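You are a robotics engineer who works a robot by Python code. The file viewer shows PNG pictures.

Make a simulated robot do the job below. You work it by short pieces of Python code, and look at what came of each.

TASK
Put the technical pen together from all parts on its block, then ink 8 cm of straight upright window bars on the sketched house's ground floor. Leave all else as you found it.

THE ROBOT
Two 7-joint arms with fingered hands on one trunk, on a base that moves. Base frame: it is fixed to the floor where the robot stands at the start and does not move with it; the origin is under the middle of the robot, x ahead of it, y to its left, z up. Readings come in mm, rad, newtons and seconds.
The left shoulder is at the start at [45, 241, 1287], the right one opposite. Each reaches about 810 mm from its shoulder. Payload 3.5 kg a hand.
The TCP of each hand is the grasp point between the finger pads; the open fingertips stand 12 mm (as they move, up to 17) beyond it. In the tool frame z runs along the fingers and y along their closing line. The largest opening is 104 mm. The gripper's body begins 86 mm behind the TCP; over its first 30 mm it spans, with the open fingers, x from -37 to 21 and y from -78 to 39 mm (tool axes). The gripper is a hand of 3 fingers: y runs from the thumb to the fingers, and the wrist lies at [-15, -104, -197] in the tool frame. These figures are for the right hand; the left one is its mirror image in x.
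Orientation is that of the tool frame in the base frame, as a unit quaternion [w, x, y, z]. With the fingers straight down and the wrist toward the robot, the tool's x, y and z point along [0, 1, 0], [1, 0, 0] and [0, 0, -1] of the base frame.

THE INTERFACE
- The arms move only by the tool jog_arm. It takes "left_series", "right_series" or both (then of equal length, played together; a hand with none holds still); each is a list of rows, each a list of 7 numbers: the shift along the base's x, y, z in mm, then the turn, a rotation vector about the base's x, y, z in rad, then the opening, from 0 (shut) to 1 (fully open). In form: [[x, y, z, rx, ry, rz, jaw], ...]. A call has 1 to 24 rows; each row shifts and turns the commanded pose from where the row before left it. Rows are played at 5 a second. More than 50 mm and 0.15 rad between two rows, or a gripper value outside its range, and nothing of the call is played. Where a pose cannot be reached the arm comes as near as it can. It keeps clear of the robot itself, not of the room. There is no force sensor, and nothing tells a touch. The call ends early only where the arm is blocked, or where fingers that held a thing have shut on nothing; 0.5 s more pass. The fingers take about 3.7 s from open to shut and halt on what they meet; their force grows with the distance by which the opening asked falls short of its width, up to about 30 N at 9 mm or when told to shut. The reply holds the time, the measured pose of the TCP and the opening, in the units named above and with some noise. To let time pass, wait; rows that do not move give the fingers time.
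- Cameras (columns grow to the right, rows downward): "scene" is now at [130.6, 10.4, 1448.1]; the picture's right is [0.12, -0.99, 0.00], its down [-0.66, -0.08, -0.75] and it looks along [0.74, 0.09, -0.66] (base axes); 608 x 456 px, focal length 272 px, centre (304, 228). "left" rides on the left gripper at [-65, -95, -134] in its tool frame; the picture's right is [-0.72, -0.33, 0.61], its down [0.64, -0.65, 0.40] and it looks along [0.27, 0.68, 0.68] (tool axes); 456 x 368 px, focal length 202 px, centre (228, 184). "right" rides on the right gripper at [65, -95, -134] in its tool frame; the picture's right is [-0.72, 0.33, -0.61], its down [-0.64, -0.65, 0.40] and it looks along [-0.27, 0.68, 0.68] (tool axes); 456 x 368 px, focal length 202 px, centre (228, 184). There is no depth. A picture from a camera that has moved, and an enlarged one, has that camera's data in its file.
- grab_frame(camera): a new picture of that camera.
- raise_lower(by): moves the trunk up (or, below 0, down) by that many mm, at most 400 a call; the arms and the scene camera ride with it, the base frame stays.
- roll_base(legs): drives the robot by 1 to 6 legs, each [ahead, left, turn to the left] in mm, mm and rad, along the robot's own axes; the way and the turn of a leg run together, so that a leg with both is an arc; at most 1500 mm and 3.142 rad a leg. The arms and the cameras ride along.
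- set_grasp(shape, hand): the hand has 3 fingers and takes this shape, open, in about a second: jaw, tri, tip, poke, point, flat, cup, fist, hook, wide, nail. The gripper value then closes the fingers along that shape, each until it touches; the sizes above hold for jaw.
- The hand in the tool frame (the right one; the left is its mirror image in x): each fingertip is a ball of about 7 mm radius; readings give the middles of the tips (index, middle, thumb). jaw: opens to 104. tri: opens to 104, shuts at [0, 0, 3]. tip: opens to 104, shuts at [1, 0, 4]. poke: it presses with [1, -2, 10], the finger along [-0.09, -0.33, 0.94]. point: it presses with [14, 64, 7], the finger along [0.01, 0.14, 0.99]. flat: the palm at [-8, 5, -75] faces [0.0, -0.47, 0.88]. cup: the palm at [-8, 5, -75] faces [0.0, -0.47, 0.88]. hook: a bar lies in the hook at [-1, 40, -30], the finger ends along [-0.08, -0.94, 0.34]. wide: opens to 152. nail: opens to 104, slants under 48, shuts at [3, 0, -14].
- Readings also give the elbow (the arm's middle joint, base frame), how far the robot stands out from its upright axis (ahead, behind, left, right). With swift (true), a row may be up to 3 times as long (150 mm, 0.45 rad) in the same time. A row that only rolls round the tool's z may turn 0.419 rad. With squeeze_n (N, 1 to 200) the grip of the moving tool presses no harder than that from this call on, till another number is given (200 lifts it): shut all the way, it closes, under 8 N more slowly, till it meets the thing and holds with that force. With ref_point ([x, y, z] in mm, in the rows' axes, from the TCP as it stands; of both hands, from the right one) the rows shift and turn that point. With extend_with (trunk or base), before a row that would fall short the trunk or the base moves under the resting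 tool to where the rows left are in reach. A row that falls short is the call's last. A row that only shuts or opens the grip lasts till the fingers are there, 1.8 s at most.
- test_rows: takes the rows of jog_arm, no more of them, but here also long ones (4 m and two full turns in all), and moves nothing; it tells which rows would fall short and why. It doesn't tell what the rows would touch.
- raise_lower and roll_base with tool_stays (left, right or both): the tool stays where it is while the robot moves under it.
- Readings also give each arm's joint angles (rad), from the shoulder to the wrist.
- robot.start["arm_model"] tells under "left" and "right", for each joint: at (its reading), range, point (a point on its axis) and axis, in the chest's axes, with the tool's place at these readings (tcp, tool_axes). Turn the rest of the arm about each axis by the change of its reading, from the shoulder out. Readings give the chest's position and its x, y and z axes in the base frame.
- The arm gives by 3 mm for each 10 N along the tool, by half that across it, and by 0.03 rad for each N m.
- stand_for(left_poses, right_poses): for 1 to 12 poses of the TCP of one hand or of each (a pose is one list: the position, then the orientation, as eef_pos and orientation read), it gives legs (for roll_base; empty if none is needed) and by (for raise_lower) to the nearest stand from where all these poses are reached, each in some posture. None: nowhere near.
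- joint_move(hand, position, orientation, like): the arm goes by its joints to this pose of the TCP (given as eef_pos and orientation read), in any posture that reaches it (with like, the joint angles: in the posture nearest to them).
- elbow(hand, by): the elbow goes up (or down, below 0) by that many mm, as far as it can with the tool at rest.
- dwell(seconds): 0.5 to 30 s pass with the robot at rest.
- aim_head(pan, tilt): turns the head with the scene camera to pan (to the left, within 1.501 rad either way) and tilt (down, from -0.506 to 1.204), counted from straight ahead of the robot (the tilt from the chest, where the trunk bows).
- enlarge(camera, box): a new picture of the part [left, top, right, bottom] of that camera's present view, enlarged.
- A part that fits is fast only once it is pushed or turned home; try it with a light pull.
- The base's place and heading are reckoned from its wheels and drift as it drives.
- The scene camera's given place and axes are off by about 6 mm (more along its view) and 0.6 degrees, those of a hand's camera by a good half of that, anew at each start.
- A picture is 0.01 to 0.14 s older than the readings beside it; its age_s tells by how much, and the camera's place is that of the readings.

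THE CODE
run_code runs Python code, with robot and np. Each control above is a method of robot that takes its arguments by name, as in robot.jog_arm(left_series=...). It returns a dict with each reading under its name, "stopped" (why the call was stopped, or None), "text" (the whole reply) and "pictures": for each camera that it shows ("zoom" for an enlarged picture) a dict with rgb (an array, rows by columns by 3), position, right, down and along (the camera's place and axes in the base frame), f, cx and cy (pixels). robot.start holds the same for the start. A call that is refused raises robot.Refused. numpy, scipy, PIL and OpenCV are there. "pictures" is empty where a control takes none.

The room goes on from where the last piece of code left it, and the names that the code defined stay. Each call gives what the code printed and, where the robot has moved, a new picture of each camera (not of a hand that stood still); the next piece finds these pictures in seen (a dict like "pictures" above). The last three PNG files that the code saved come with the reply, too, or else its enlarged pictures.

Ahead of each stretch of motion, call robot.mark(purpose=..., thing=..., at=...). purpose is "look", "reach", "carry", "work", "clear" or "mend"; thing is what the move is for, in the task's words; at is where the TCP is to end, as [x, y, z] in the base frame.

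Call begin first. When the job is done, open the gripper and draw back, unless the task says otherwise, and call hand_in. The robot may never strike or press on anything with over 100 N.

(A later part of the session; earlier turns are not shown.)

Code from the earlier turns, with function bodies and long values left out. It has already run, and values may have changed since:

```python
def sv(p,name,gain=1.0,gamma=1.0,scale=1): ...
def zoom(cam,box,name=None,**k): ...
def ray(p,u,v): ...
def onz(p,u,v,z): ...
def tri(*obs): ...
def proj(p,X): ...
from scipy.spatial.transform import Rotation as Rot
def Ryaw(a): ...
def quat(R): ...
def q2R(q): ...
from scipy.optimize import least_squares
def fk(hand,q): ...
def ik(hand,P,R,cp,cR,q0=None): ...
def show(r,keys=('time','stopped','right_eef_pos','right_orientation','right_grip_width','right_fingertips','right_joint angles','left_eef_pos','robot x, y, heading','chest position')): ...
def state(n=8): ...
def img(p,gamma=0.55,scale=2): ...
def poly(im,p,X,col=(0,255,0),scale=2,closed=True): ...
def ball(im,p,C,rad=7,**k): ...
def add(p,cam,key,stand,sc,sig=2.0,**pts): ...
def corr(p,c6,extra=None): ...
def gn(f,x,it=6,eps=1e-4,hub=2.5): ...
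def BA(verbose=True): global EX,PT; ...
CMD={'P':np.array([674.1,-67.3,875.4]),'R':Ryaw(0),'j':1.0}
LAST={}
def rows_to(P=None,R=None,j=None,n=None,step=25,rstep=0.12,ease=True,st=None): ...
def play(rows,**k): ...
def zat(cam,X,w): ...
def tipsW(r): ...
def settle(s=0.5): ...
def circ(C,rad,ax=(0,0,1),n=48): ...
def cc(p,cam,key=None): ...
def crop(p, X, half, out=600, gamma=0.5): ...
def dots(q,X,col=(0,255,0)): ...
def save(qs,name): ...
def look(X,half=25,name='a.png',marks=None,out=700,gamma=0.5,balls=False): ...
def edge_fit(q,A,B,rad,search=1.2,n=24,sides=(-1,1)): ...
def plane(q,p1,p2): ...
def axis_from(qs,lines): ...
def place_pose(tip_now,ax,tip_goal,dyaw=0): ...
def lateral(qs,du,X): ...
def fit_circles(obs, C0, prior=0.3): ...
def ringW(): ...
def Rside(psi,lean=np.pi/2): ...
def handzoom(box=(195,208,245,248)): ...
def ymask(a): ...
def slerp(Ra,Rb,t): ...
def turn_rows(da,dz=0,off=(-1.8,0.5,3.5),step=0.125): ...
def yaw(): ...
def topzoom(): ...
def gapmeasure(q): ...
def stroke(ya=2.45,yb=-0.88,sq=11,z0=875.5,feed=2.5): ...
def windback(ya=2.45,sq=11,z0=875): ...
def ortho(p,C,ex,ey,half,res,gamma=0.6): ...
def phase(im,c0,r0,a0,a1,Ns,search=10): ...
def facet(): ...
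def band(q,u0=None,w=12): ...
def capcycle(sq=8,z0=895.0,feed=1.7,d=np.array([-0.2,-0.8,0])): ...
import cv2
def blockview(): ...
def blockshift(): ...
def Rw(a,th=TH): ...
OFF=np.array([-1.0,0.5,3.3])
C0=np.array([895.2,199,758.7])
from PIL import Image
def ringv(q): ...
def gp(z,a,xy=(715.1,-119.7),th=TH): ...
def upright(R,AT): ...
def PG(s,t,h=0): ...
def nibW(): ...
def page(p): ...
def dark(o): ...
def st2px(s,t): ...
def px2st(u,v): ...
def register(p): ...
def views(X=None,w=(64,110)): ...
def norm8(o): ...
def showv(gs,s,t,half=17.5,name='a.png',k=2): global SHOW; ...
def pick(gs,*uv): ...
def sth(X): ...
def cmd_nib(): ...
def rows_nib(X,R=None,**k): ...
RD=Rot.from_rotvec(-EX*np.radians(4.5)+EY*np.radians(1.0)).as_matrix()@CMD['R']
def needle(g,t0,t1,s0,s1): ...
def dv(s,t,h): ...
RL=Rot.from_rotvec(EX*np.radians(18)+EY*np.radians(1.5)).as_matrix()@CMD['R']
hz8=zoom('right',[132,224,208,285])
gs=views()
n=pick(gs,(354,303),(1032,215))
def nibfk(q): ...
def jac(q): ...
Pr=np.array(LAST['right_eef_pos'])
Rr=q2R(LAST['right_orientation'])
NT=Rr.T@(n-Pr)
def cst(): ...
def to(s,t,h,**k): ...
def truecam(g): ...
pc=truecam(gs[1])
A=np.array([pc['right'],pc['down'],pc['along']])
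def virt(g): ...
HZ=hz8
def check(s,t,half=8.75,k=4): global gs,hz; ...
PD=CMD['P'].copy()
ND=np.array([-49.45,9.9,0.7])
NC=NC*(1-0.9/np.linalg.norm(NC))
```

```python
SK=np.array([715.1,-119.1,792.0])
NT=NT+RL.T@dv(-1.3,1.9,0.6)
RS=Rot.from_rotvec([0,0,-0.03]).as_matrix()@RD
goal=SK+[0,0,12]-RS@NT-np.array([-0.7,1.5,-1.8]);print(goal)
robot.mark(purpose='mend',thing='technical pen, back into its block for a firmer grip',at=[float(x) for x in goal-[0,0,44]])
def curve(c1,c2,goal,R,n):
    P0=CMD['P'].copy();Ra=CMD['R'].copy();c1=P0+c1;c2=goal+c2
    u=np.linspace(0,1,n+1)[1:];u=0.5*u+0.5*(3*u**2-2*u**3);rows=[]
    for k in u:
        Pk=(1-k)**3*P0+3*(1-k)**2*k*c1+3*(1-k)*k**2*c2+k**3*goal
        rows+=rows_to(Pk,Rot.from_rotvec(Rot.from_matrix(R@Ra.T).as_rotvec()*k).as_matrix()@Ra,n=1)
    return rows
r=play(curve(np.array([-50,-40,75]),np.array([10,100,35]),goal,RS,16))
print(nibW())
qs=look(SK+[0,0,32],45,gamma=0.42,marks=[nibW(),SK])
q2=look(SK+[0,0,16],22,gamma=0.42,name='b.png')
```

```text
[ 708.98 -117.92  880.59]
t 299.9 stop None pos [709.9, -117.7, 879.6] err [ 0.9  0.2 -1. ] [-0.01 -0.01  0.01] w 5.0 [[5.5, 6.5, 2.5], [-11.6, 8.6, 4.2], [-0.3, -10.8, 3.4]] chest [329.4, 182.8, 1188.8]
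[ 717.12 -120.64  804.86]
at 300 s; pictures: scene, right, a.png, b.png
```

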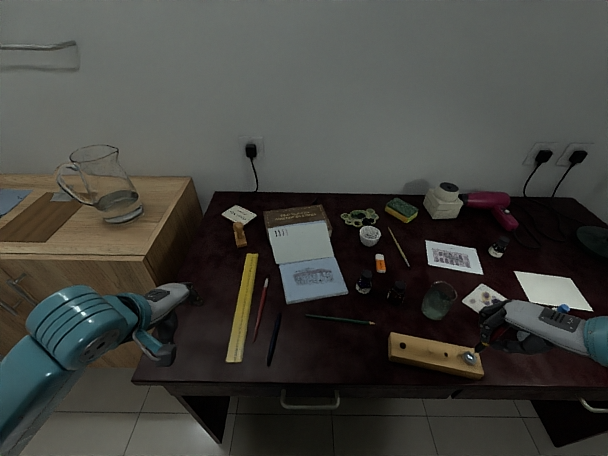

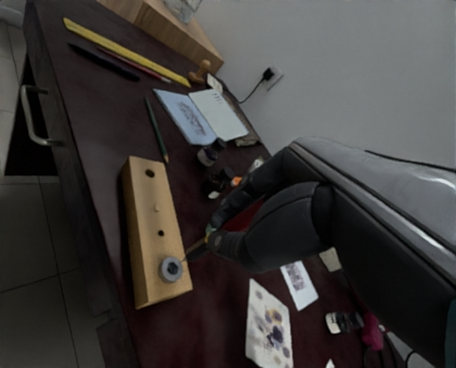

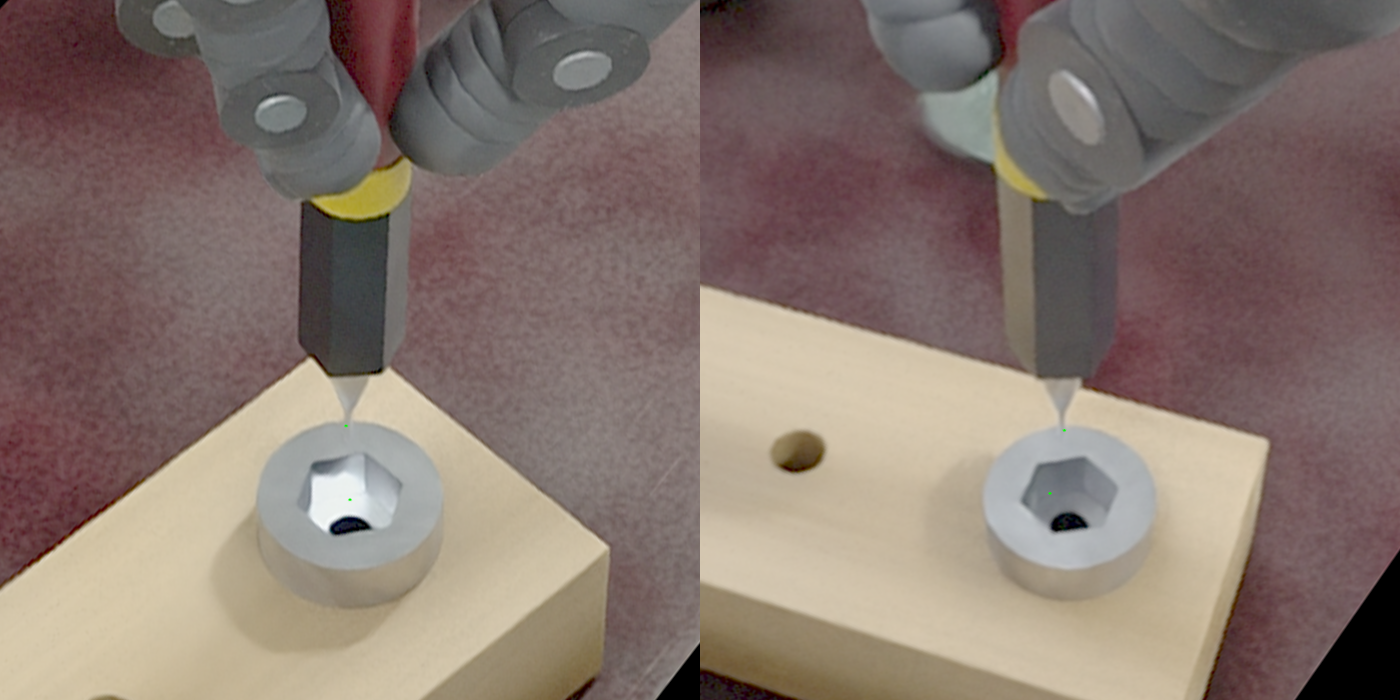

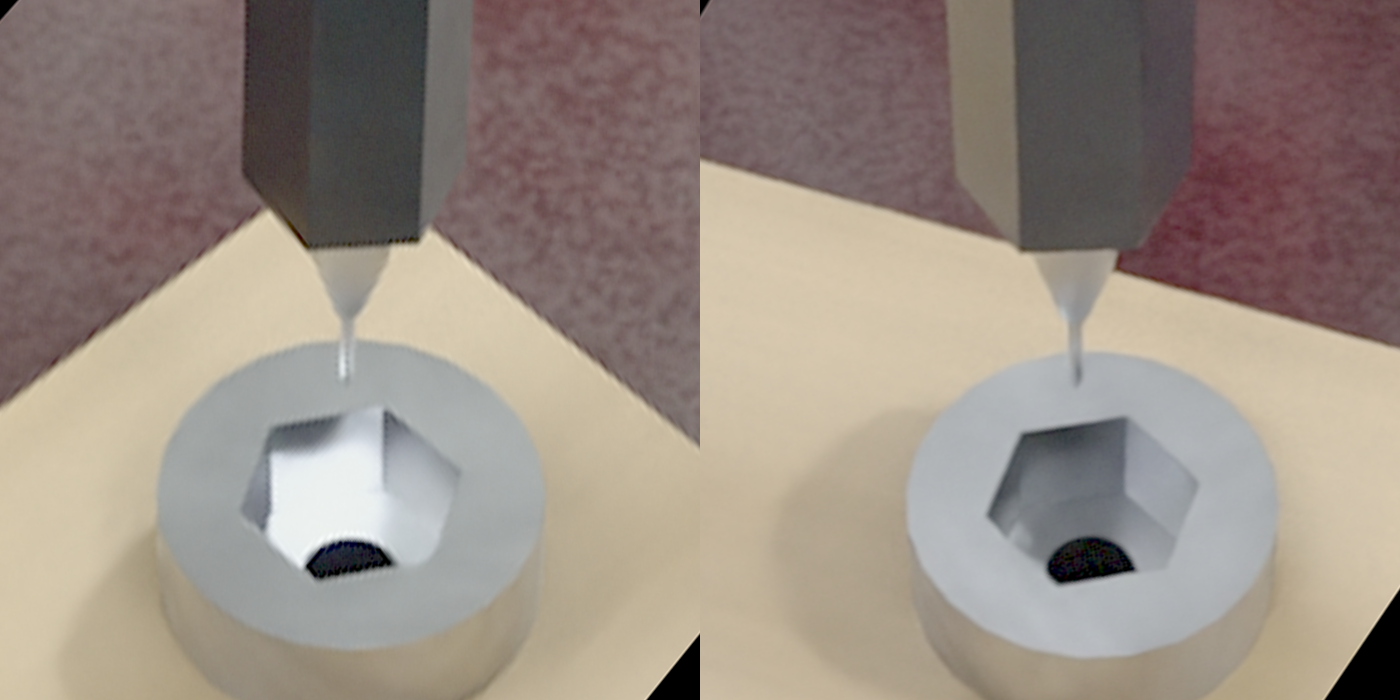

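```python
def anchor(q,uv,X):
    o,d=ray(q,*uv);e=(X-o)-d*((X-o)@d);q=dict(q);q['position']=o+e;return q
A2=[anchor(q2[0],(351,494),SK),anchor(q2[1],(393,500),SK)]
nb=tri((A2[0],346,385),(A2[1],378,386));print('nib',nb,nb[0]-SK)
c1=tri((A2[0],307,248),(A2[1],320,252));c2=tri((A2[0],421,241),(A2[1],440,247));print(c1,c2)
s1=onz(A2[0],317,582,792);s2=onz(A2[0],437,564,792);print(s1,s2)
for a,b in((c1[0],c2[0]),(s1,s2)): print(np.degrees(np.arctan2(*(b-a)[1::-1])))
A1=[anchor(qs[0],(351,495),SK),anchor(qs[1],(370,496),SK)]
ax,at=axis_from(A1,[((359,185),(348,440)),((358,190),(362,441))]);print(ax,at(803)-SK,at(876)-SK)
print('pinch',np.array(LAST['right_eef_pos'])+q2R(LAST['right_orientation'])@np.array([-3.5,0,3.3])+A1[1]['position']-qs[1]['position']-SK)
```

```text
nib (array([ 714.7, -118.1,  804.9]), [0.0, 0.0]) [-0.4  1.  12.9]
(array([ 714.4, -115.1,  819.8]), [1.4, 1.4]) (array([ 712.4, -121.6,  820.4]), [1.6, 1.6])
[ 712.12 -112.39  792.  ] [ 707.3  -118.49  792.  ]
-107.10272896905236
-128.35024269247407
[-0.04  0.01  1.  ] [-0.37  1.13 11.  ] [-3.21  1.54 84.  ]
pinch [-2.57  2.3  84.58]
at 300 s; pictures: none, as the robot has not moved
```

```python
Pr=np.array(LAST['right_eef_pos']);Rr=q2R(LAST['right_orientation'])
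NT=CMD['R'].T@(nb[0]-CMD['P'])   # by command
AT=CMD['R'].T@ax;AT/=np.linalg.norm(AT);print(NT,AT,np.degrees(np.arcsin(AT[:2])))
R2=Rot.from_rotvec([0,0,0.12]).as_matrix()@upright(CMD['R'],AT)
r=play(rows_nib(SK+[0,0,3],R2,n=2)+rows_nib(SK+[0,0,-17],R2,n=3))
qs=look(SK+[0,0,22],35,gamma=0.42)
q2=look(SK+[0,0,6],16,gamma=0.42,name='b.png')
```

```text
[ -4.54 -12.75  74.69] [ 0.04  0.2  -0.98] [ 2.1  11.31]
t 301.3 stop None pos [711.3, -117.5, 848.5] err [-1.1  2.2 -2.4] [-0. -0.  0.] w 5.0 [[5.5, 6.5, 2.5], [-11.6, 8.6, 4.2], [-0.3, -10.8, 3.4]] chest [329.4, 182.8, 1188.8]
at 301 s; pictures: scene, right, a.png, b.png
```

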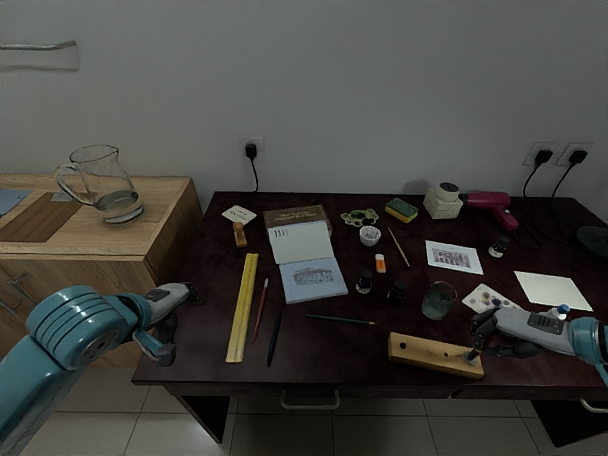

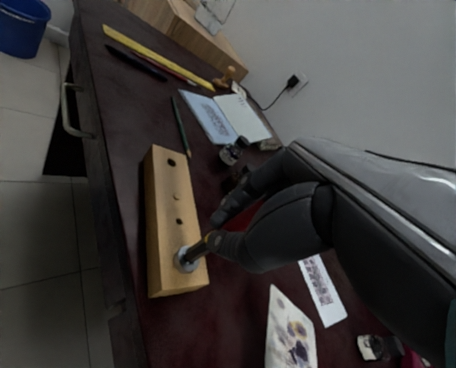

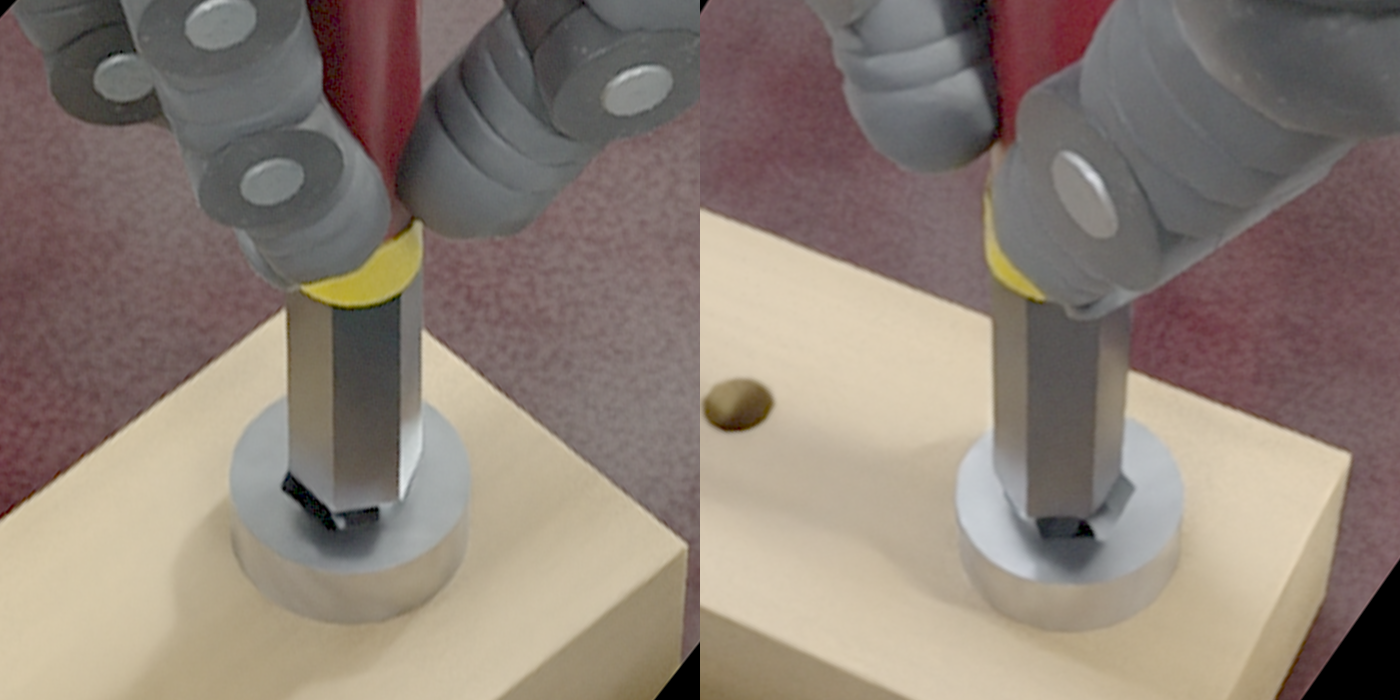

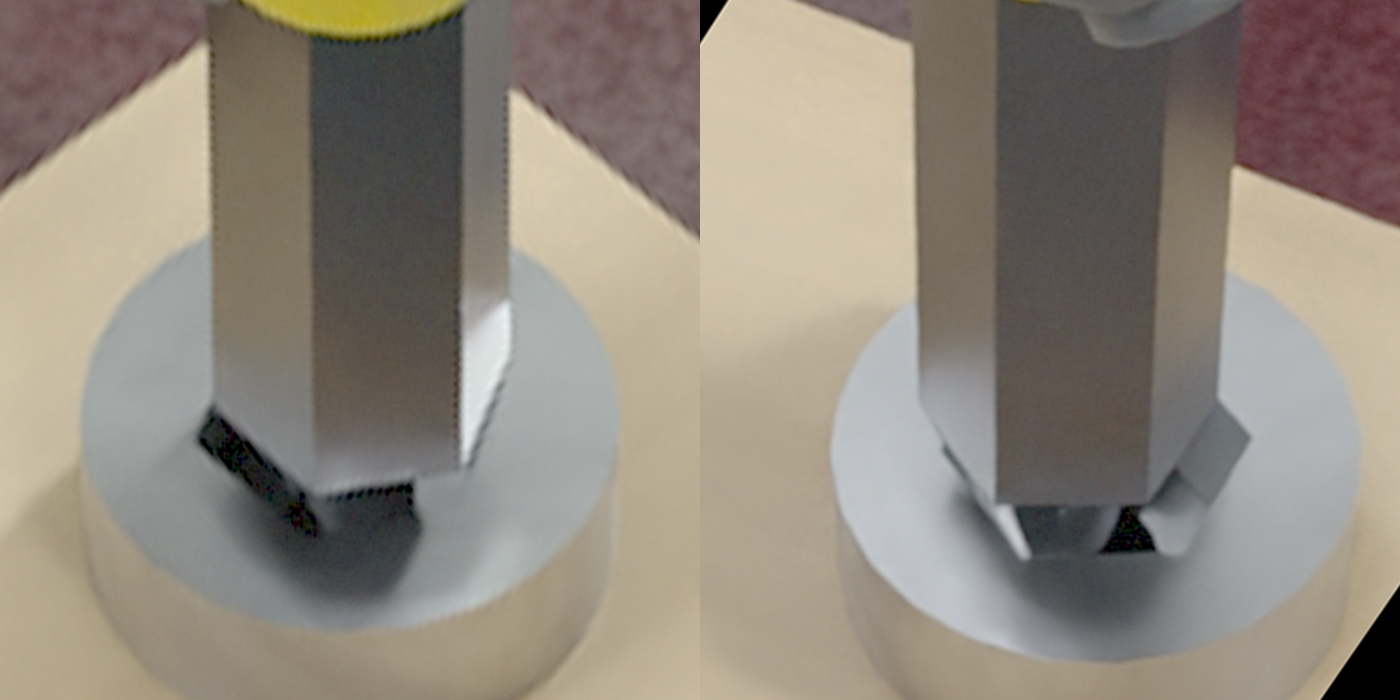

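```python
d=lateral(q2,[-12.5,27],SK);print(d)
r=play(rows_to(CMD['P']+d+[0,0,-1],n=1)+rows_to(CMD['P']+[0,0,-5],n=3))
q2=look(SK+[0,0,6],16,gamma=0.42,name='b.png')
```

```text
[ 1.45 -0.78  0.  ]
t 302.3 stop None pos [714.0, -119.2, 842.9] err [ 0.2  1.3 -2. ] [-0. -0.  0.] w 5.0 [[5.5, 6.5, 2.5], [-11.6, 8.6, 4.2], [-0.3, -10.8, 3.4]] chest [329.4, 182.8, 1188.8]
at 302 s; pictures: scene, right, b.png
```

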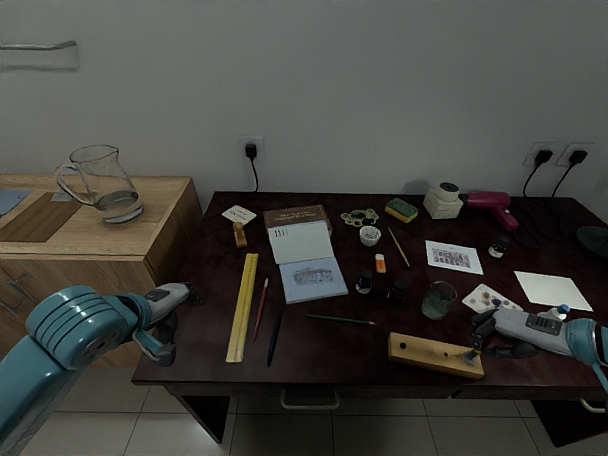

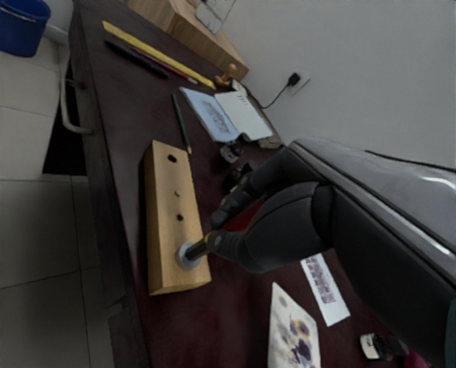

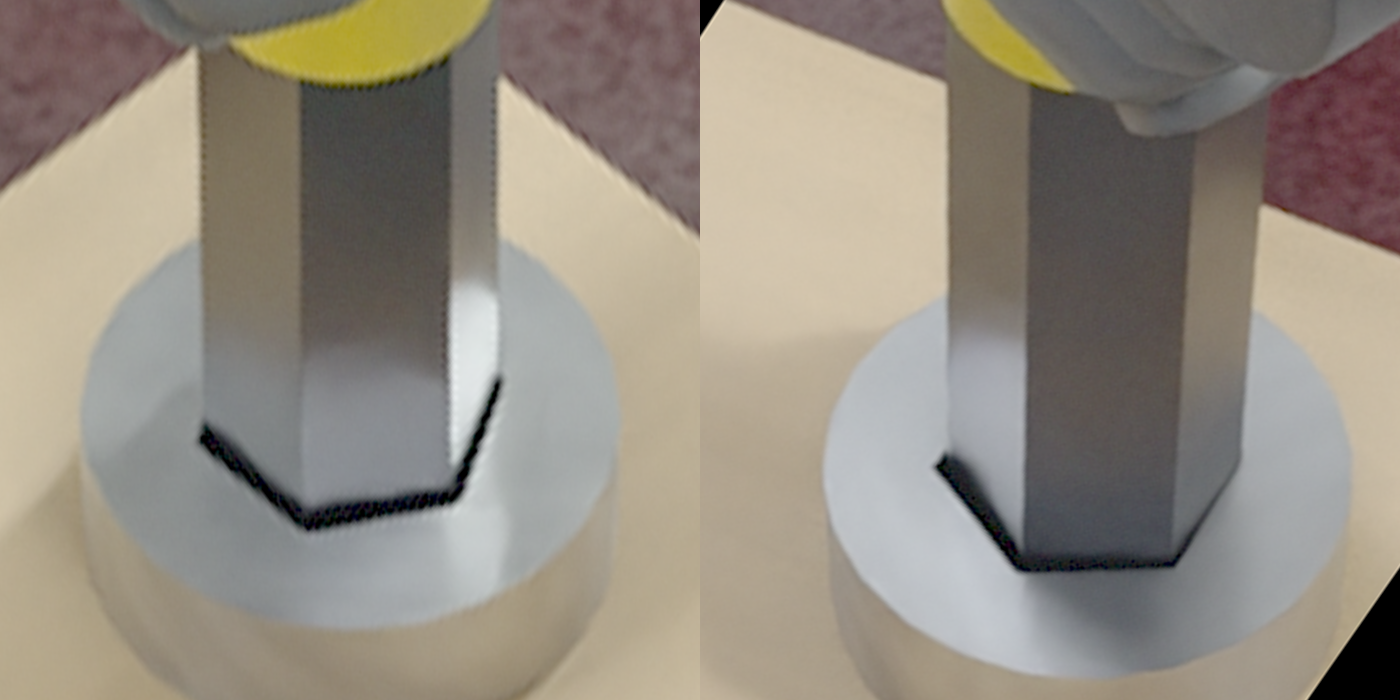

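```python
r=play(rows_to(CMD['P']+[-0.4,0.3,-7.6],n=3))
SEAT1=dict(P=CMD['P'].copy(),R=CMD['R'].copy())
qa=look(np.array([715.1,-119.1,803]),20,name='b.png',gamma=0.5);print(ringv(qa[0]))
P1,R1=gp(822.0,0.8,(716.0,-120.0),np.radians(-6))
r=play(rows_to(None,None,0.06,n=1)+rows_to(j=0.2,n=1)+rows_to(P1,R1,0.2,n=4))
print('pinch',np.array(r['right_eef_pos'])+q2R(r['right_orientation'])@OFF)
qb=look(np.array([715.1,-119.1,803]),20,name='b.png',gamma=0.5);save([qa[0],qb[0]],'b.png');print(ringv(qb[0]))
qs=look(np.array([715.1,-119.1,815]),28,gamma=0.42,balls=True)
q3=look(np.array([715.1,-119.1,870]),60,name='c.png',gamma=0.35,marks=[np.array([715.1,-119.1,z]) for z in (883,898,908)])
```

```text
t 303.2 stop None pos [713.3, -118.9, 836.0] err [-0.1  1.3 -1.3] [-0.   -0.    0.01] w 5.0 [[5.5, 6.5, 2.5], [-11.6, 8.6, 4.2], [-0.3, -10.8, 3.4]] chest [329.3, 182.9, 1188.8]
(np.float64(282.1), np.int64(626))
t 305.6 stop None pos [715.0, -118.2, 823.0] err [-0.2  1.2 -2.3] [0.   0.   0.01] w 19.6 [[6.2, 16.6, 3.6], [-10.5, 17.8, 3.9], [0.3, -18.3, 3.0]] chest [330.2, 183.3, 1188.0]
pinch [ 715.82 -118.78  819.66]
(np.float64(286.2), np.int64(626))
at 306 s; pictures: scene, right, b.png, a.png, c.png
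```

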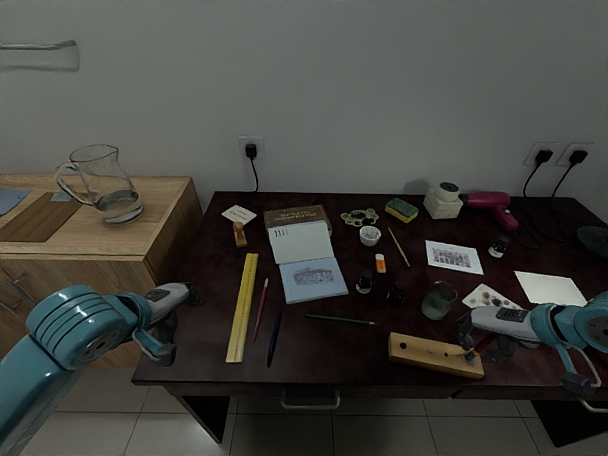

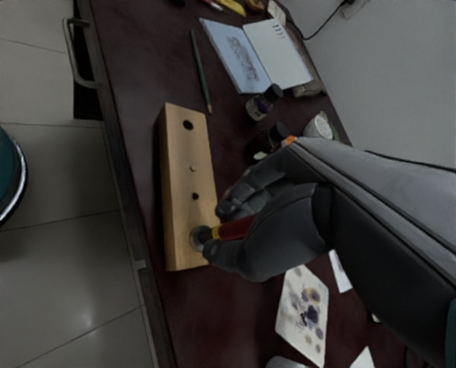

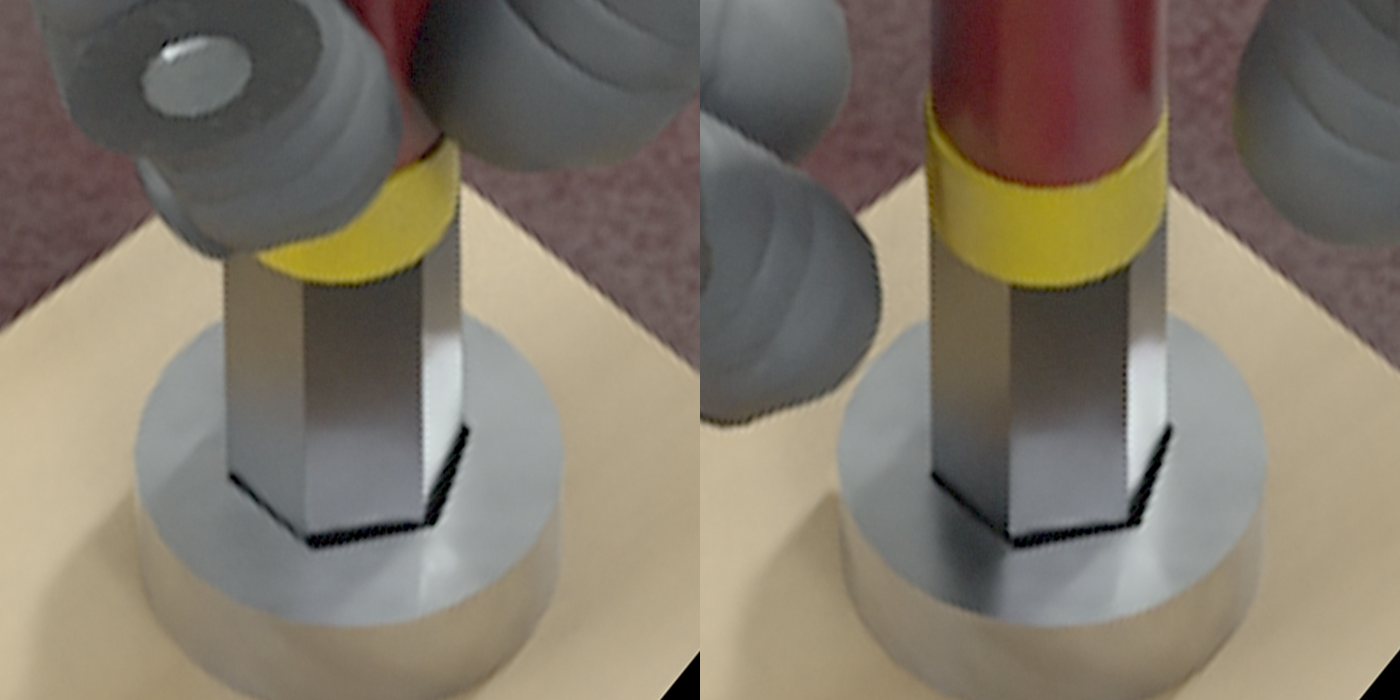

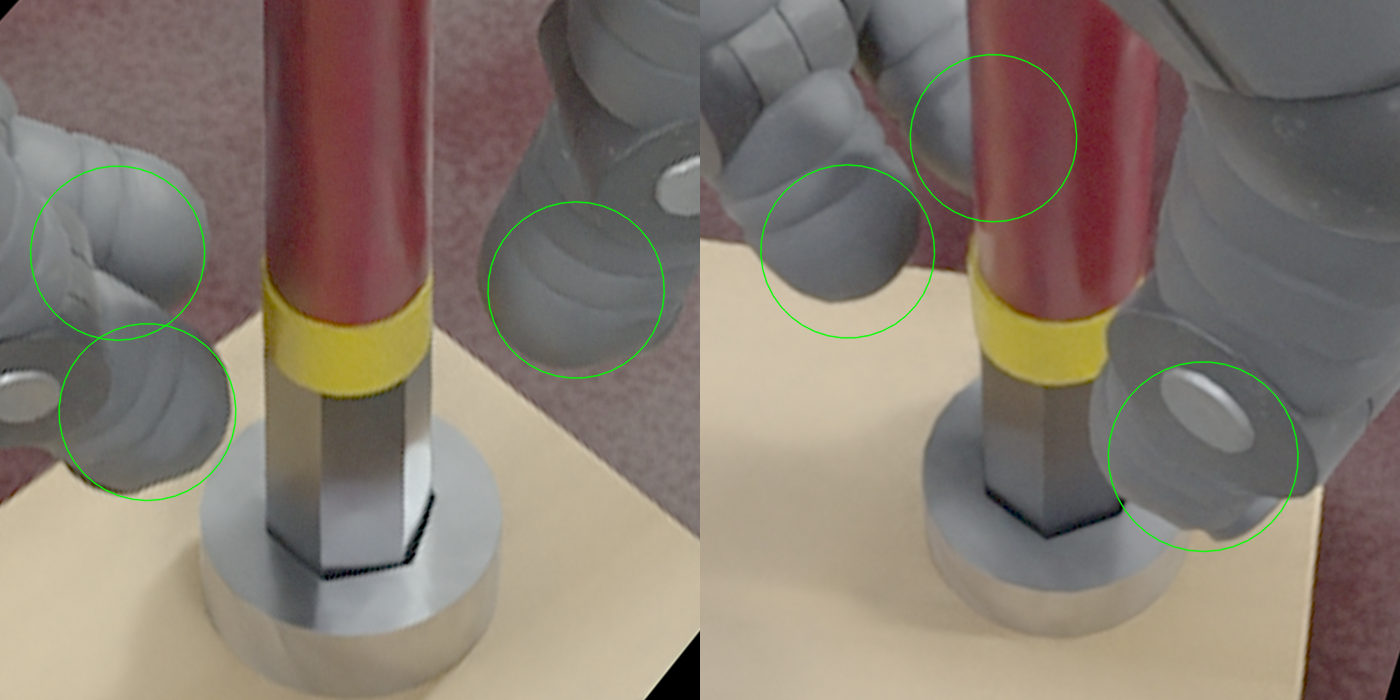

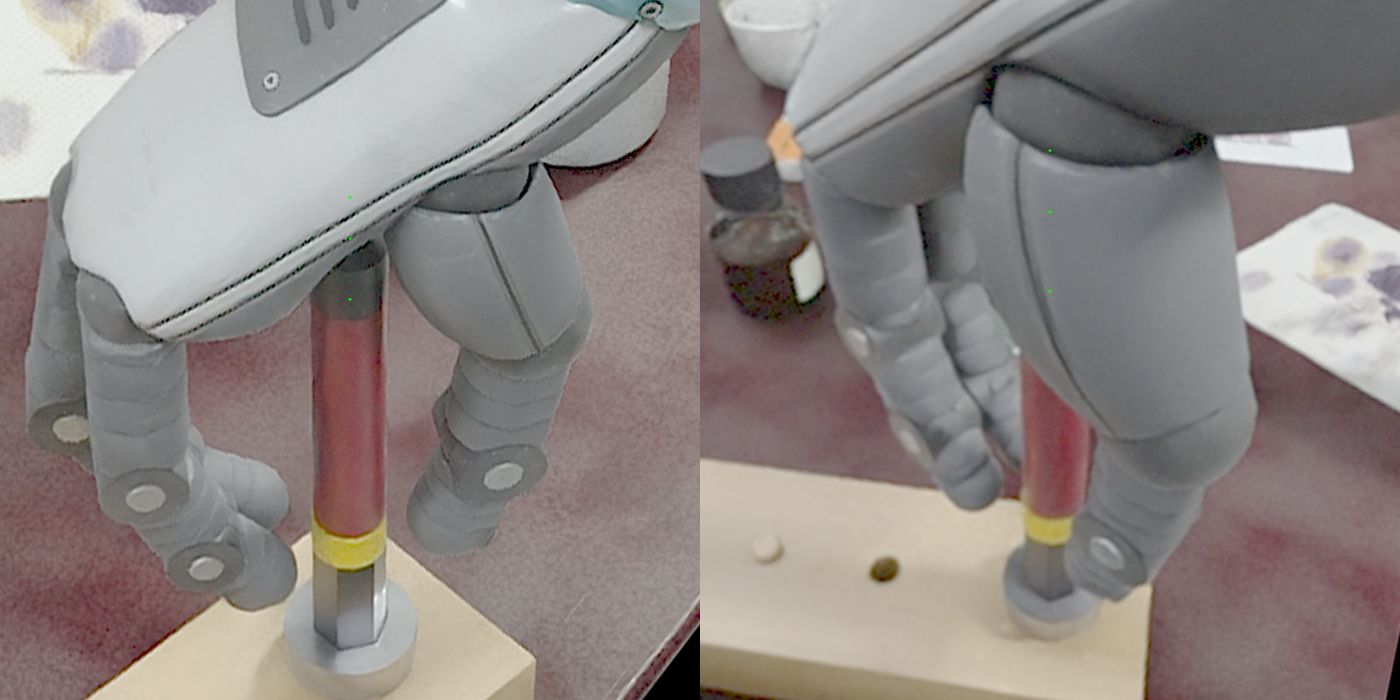

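```python
THG=np.radians(-5)
ref=ringv(qb[0]);ims=[]
for z in (815.0,812.5,810.0,807.5):
    P1,R1=gp(z,0.8,(715.6,-120.0),THG)
    r=play(rows_to(P1,R1,0.17,n=2 if z==815 else 1))
    qc=look(np.array([715.1,-119.1,803]),20,name='b.png',gamma=0.5);v=ringv(qc[0]);print(z,'pinch',np.array(r['right_eef_pos'])+q2R(r['right_orientation'])@OFF,v)
    a=qc[0]['clean'].astype(float);red=(a[5:25,:,0]-a[5:25,:,1]).mean(0)
    m=cv2.matchTemplate(qc[0]['clean'][0:90,200:500],qb[0]['clean'][10:70,228:470],cv2.TM_CCOEFF_NORMED);l=cv2.minMaxLoc(m)[3];print('side shift px',l[0]-28)
    if abs((v[0]-v[1])-(ref[0]-ref[1]))>2.5 or abs(l[0]-28)>5: break
save([qb[0],qc[0]],'b.png')
qs=look(np.array([715.1,-119.1,812]),28,gamma=0.42,balls=True)
q3=look(np.array([715.1,-119.1,870]),60,name='c.png',gamma=0.35,marks=[np.array([715.1,-119.1,z]) for z in (883,898,908)])
```

```text
t 306.4 stop None pos [714.2, -117.3, 815.0] err [-0.5  2.2 -3.3] [0.   0.   0.01] w 17.9 [[6.3, 16.0, 3.9], [-10.3, 15.7, 4.0], [0.2, -17.3, 2.4]] chest [330.1, 183.2, 1188.1]
815.0 pinch [ 715.06 -117.84  811.67] (np.float64(285.6), np.int64(626))
side shift px 0
t 306.9 stop None pos [714.1, -119.8, 813.3] err [-0.6 -0.3 -2.5] [0.   0.   0.01] w 17.9 [[6.3, 16.0, 3.9], [-10.3, 15.7, 4.0], [0.2, -17.3, 2.4]] chest [330.1, 183.2, 1188.1]
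812.5 pinch [ 714.96 -120.34  809.97] (np.float64(286.6), np.int64(626))
side shift px -3
t 307.4 stop None pos [713.7, -118.5, 811.7] err [-1.   1.  -1.6] [0.   0.   0.01] w 17.9 [[6.3, 16.0, 3.9], [-10.3, 15.7, 4.0], [0.2, -17.3, 2.4]] chest [330.1, 183.2, 1188.1]
810.0 pinch [ 714.56 -119.04  808.37] (np.float64(286.9), np.int64(626))
side shift px -3
t 308.1 stop None pos [715.0, -117.4, 808.0] err [ 0.3  2.1 -2.8] [0.   0.   0.01] w 17.9 [[6.3, 16.0, 3.9], [-10.3, 15.7, 4.0], [0.2, -17.3, 2.4]] chest [330.0, 183.2, 1188.1]
807.5 pinch [ 715.86 -117.94  804.67] (np.float64(287.0), np.int64(626))
side shift px -2
at 308 s; pictures: scene, right, b.png, a.png, c.png
```

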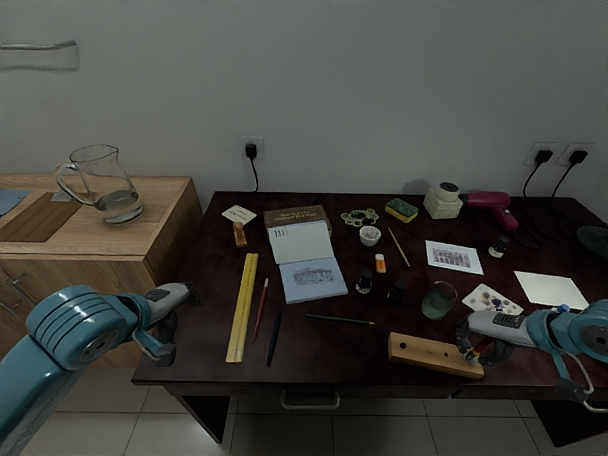

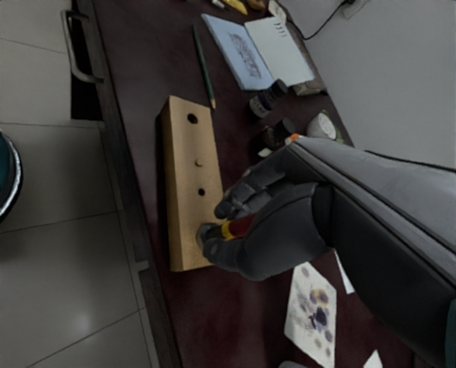

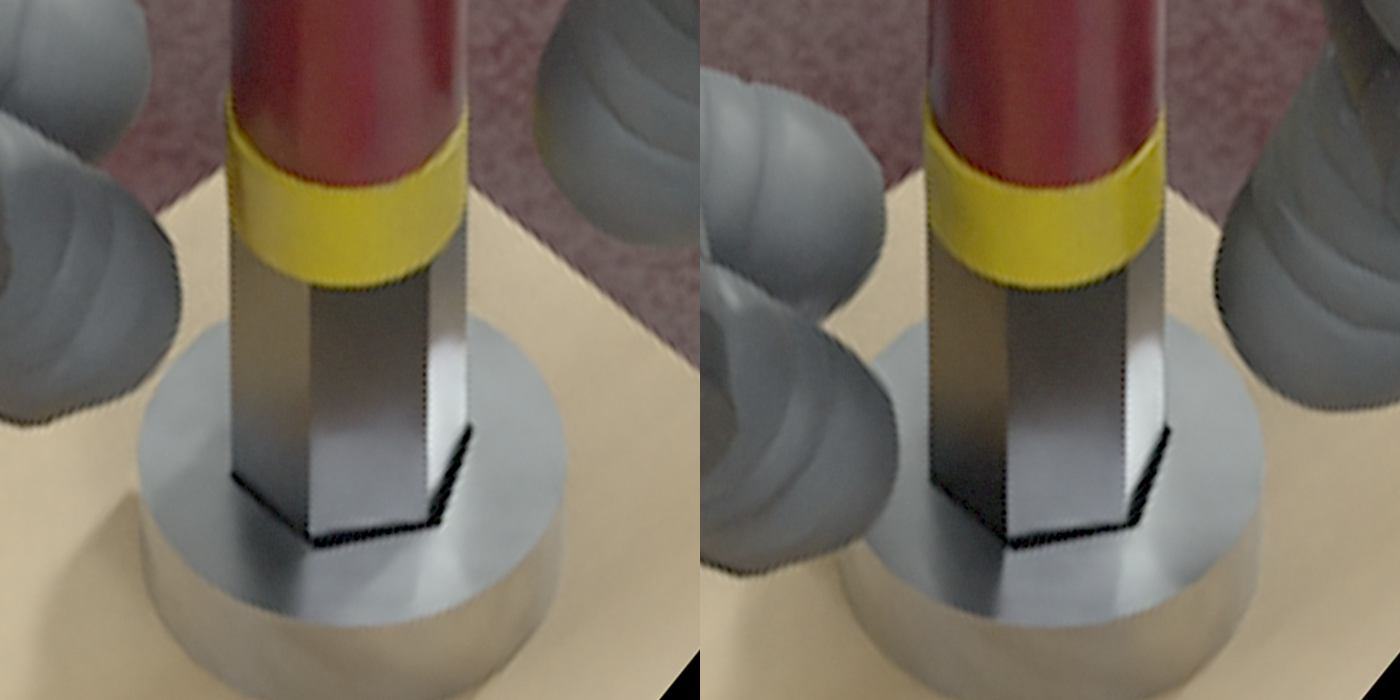

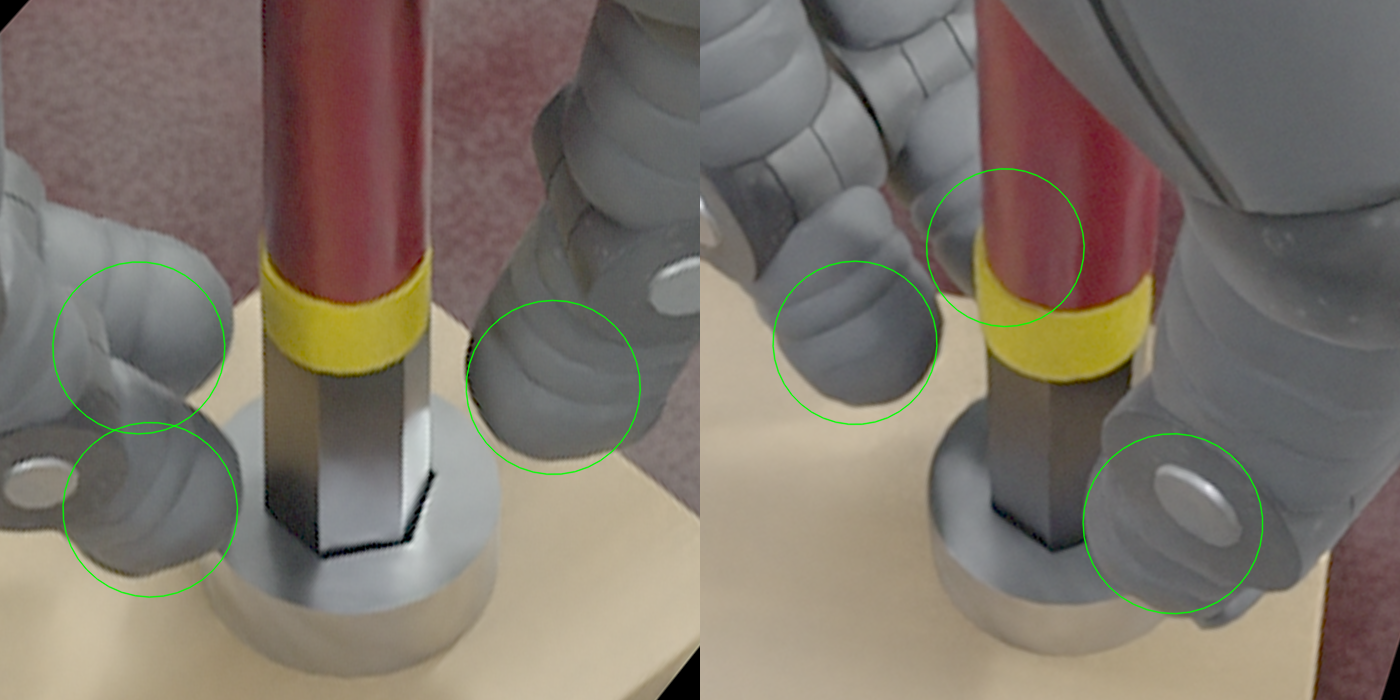

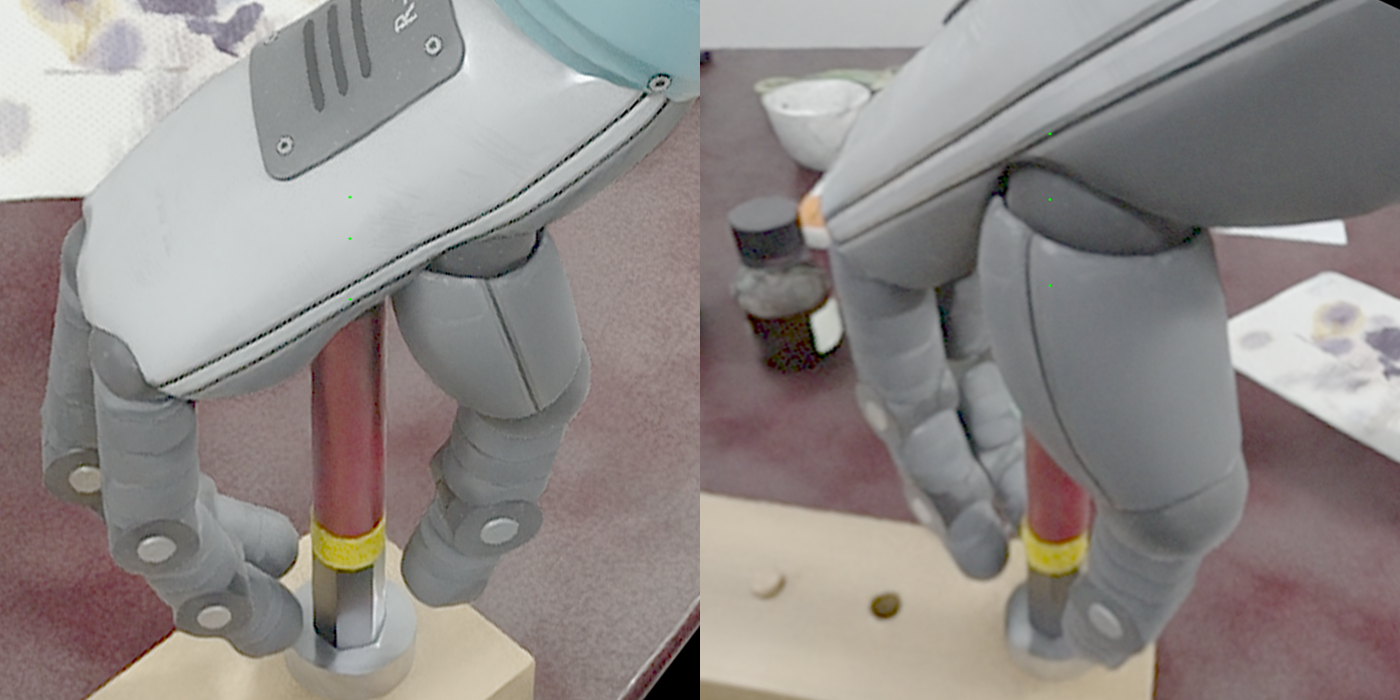

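```python
for z,th in ((805.5,-3),(804.5,-0.5),(804.0,2)):
    THG=np.radians(th)
    P1,R1=gp(z,0.8,(715.6,-120.0),THG)
    r=play(rows_to(P1,R1,0.17,n=2))
    qc=look(np.array([715.1,-119.1,803]),20,name='b.png',gamma=0.5);v=ringv(qc[0]);print(z,th,'pinch',np.array(r['right_eef_pos'])+q2R(r['right_orientation'])@OFF,v)
    m=cv2.matchTemplate(qc[0]['clean'][0:90,200:500],qb[0]['clean'][10:70,228:470],cv2.TM_CCOEFF_NORMED);l=cv2.minMaxLoc(m)[3];print('side shift px',l[0]-28)
    if abs((v[0]-v[1])-(ref[0]-ref[1]))>2.5 or abs(l[0]-28)>5: break
save([qb[0],qc[0]],'b.png')
qs=look(np.array([715.1,-119.1,812]),28,gamma=0.42,balls=True)
q3=look(np.array([715.1,-119.1,870]),60,name='c.png',gamma=0.35,marks=[np.array([715.1,-119.1,z]) for z in (883,898,908)])
```

```text
t 308.8 stop None pos [714.6, -117.6, 806.4] err [-0.1  1.9 -2.4] [ 0.   -0.    0.01] w 17.9 [[6.3, 16.0, 3.9], [-10.3, 15.7, 4.0], [0.2, -17.3, 2.4]] chest [330.1, 183.3, 1188.1]
805.5 -3 pinch [ 715.55 -118.05  803.08] (np.float64(287.3), np.int64(625))
side shift px 17
at 309 s; pictures: scene, b.png, a.png, c.png
```

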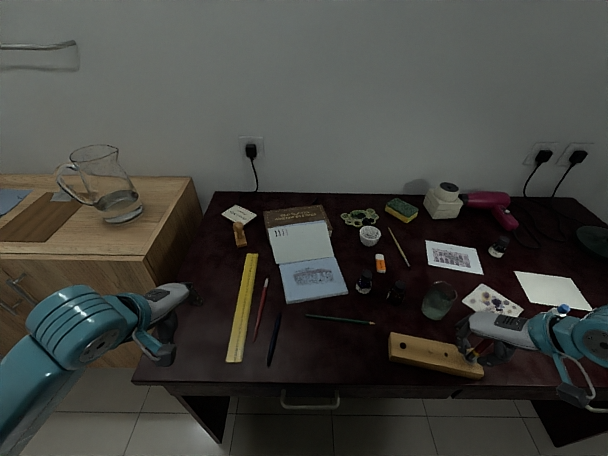

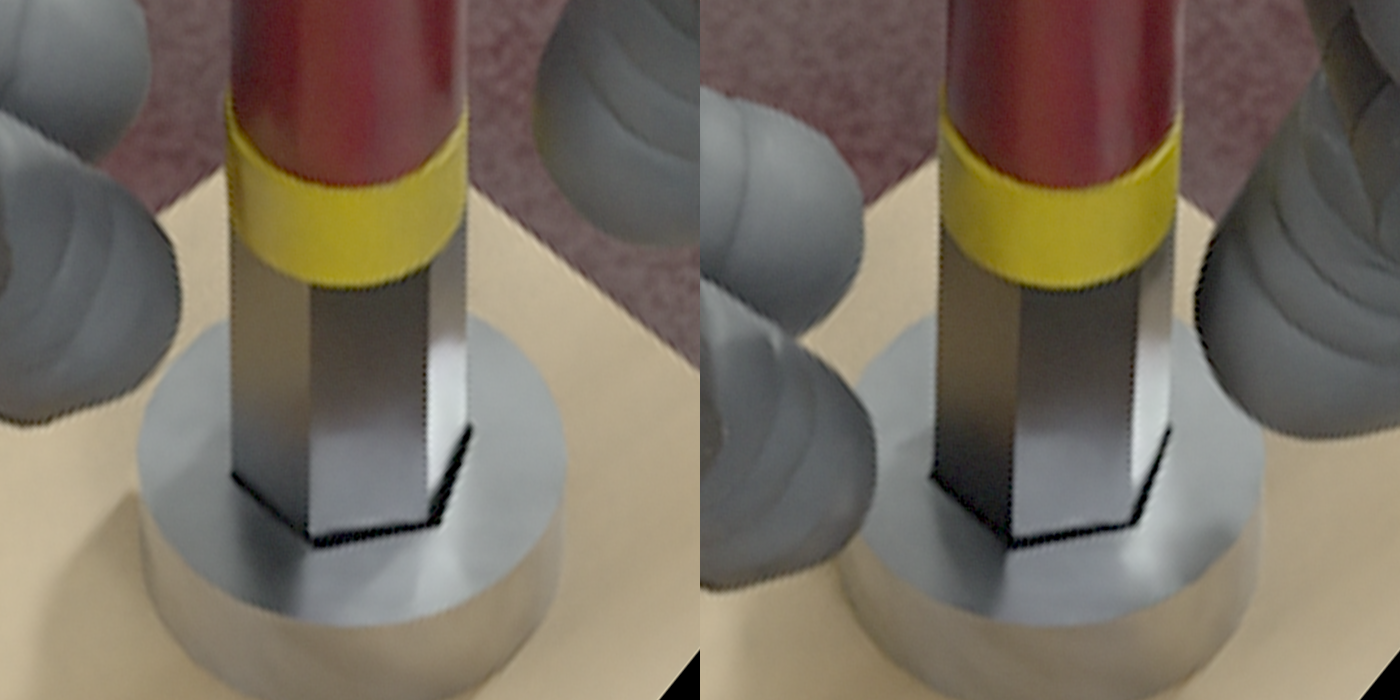

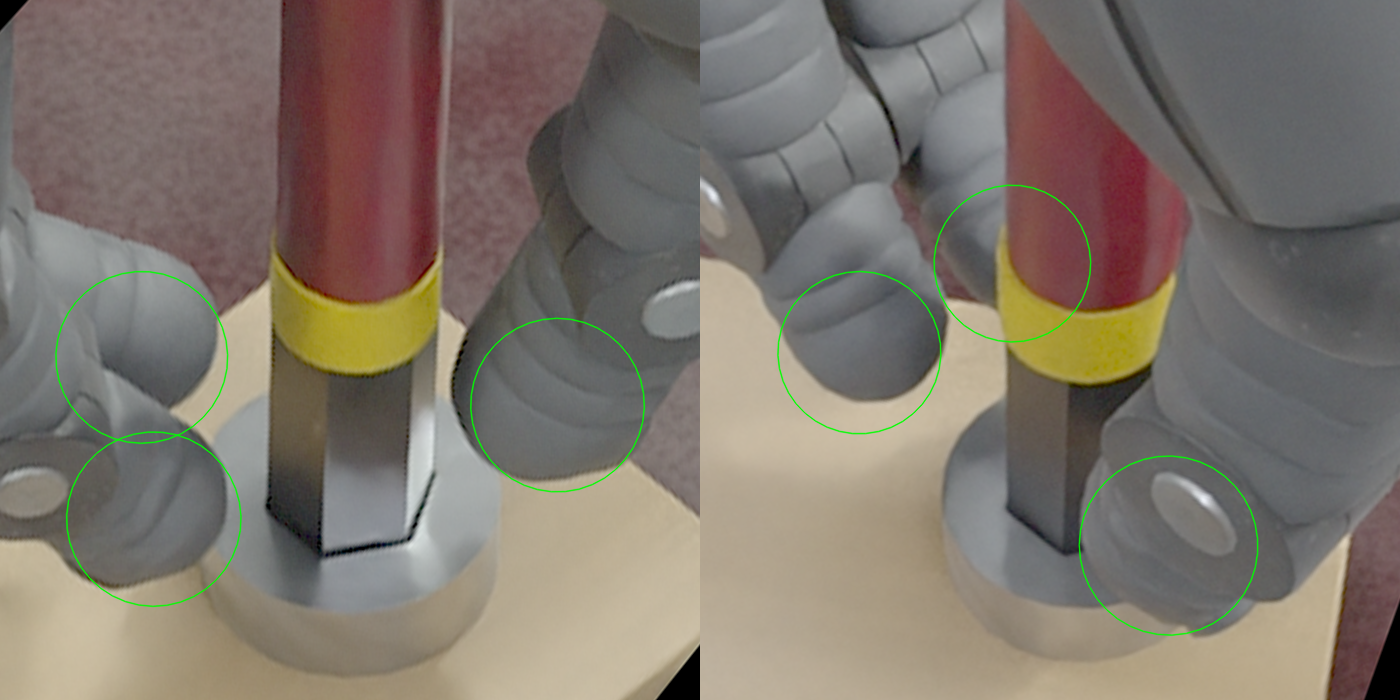

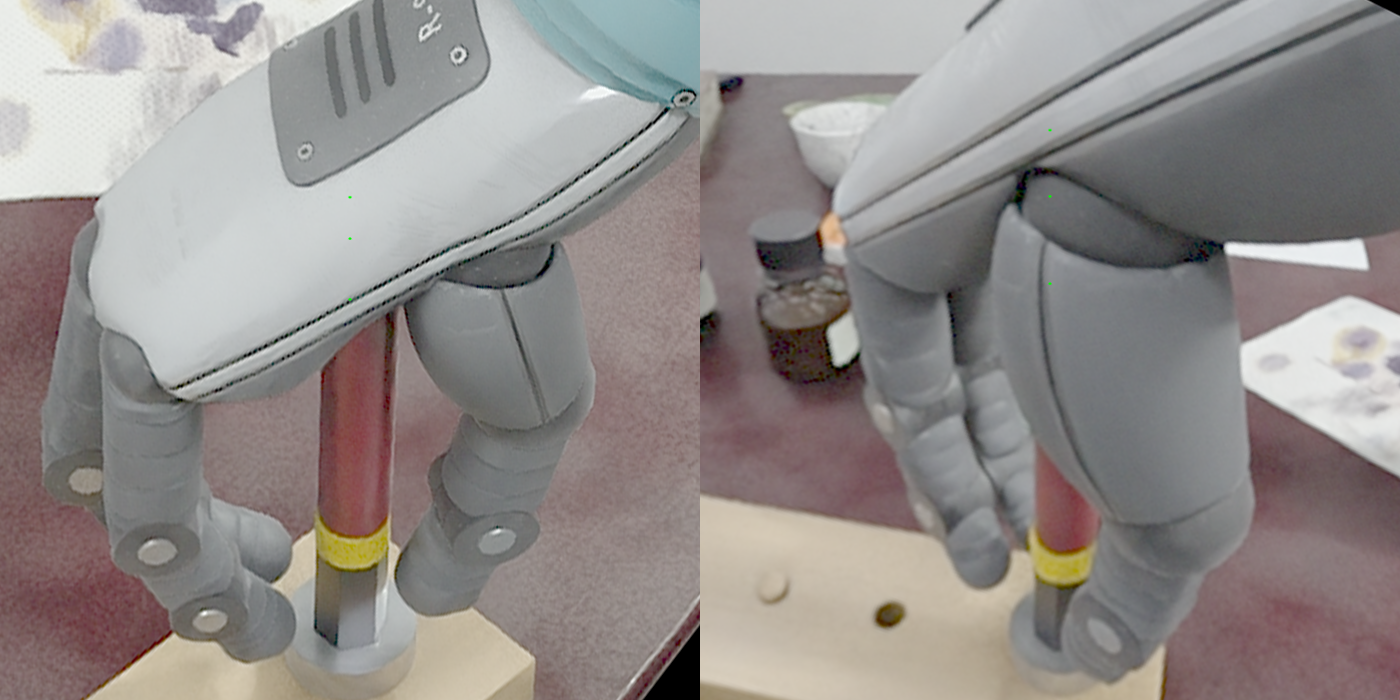

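```python
R=CMD['R'];tx,ty=Ryaw(0.8)[:,0],Ryaw(0.8)[:,1]
pin=CMD['P']+R@OFF+tx*(-2.3)+ty*(-1.5)
lean=(tx*2.3+ty*3.6)/94
R3=Rot.from_rotvec(np.cross([0,0,1.],lean)).as_matrix()@R
r=play(rows_to(pin-R3@OFF,R3,0.14,n=2)+rows_to(j=0,n=1),squeeze_n=13)
qc=look(np.array([715.1,-119.1,803]),20,name='b.png',gamma=0.5);print(ringv(qc[0]));save([qb[0],qc[0]],'b.png')
qs=look(np.array([715.1,-119.1,812]),28,gamma=0.42,balls=True)
q3=look(np.array([715.1,-119.1,870]),60,name='c.png',gamma=0.35,marks=[np.array([715.1,-119.1,z]) for z in (883,898,908)])
```

```text
t 310.8 stop None pos [714.6, -120.5, 807.3] err [-0.7  1.6 -1.5] [-0.   -0.    0.01] w 5.3 [[6.1, 9.6, 4.3], [-11.8, 9.4, 3.7], [-0.9, -10.2, 2.5]] chest [330.1, 183.3, 1188.1]
(np.float64(286.3), np.int64(626))
at 311 s; pictures: scene, right, b.png, a.png, c.png
```

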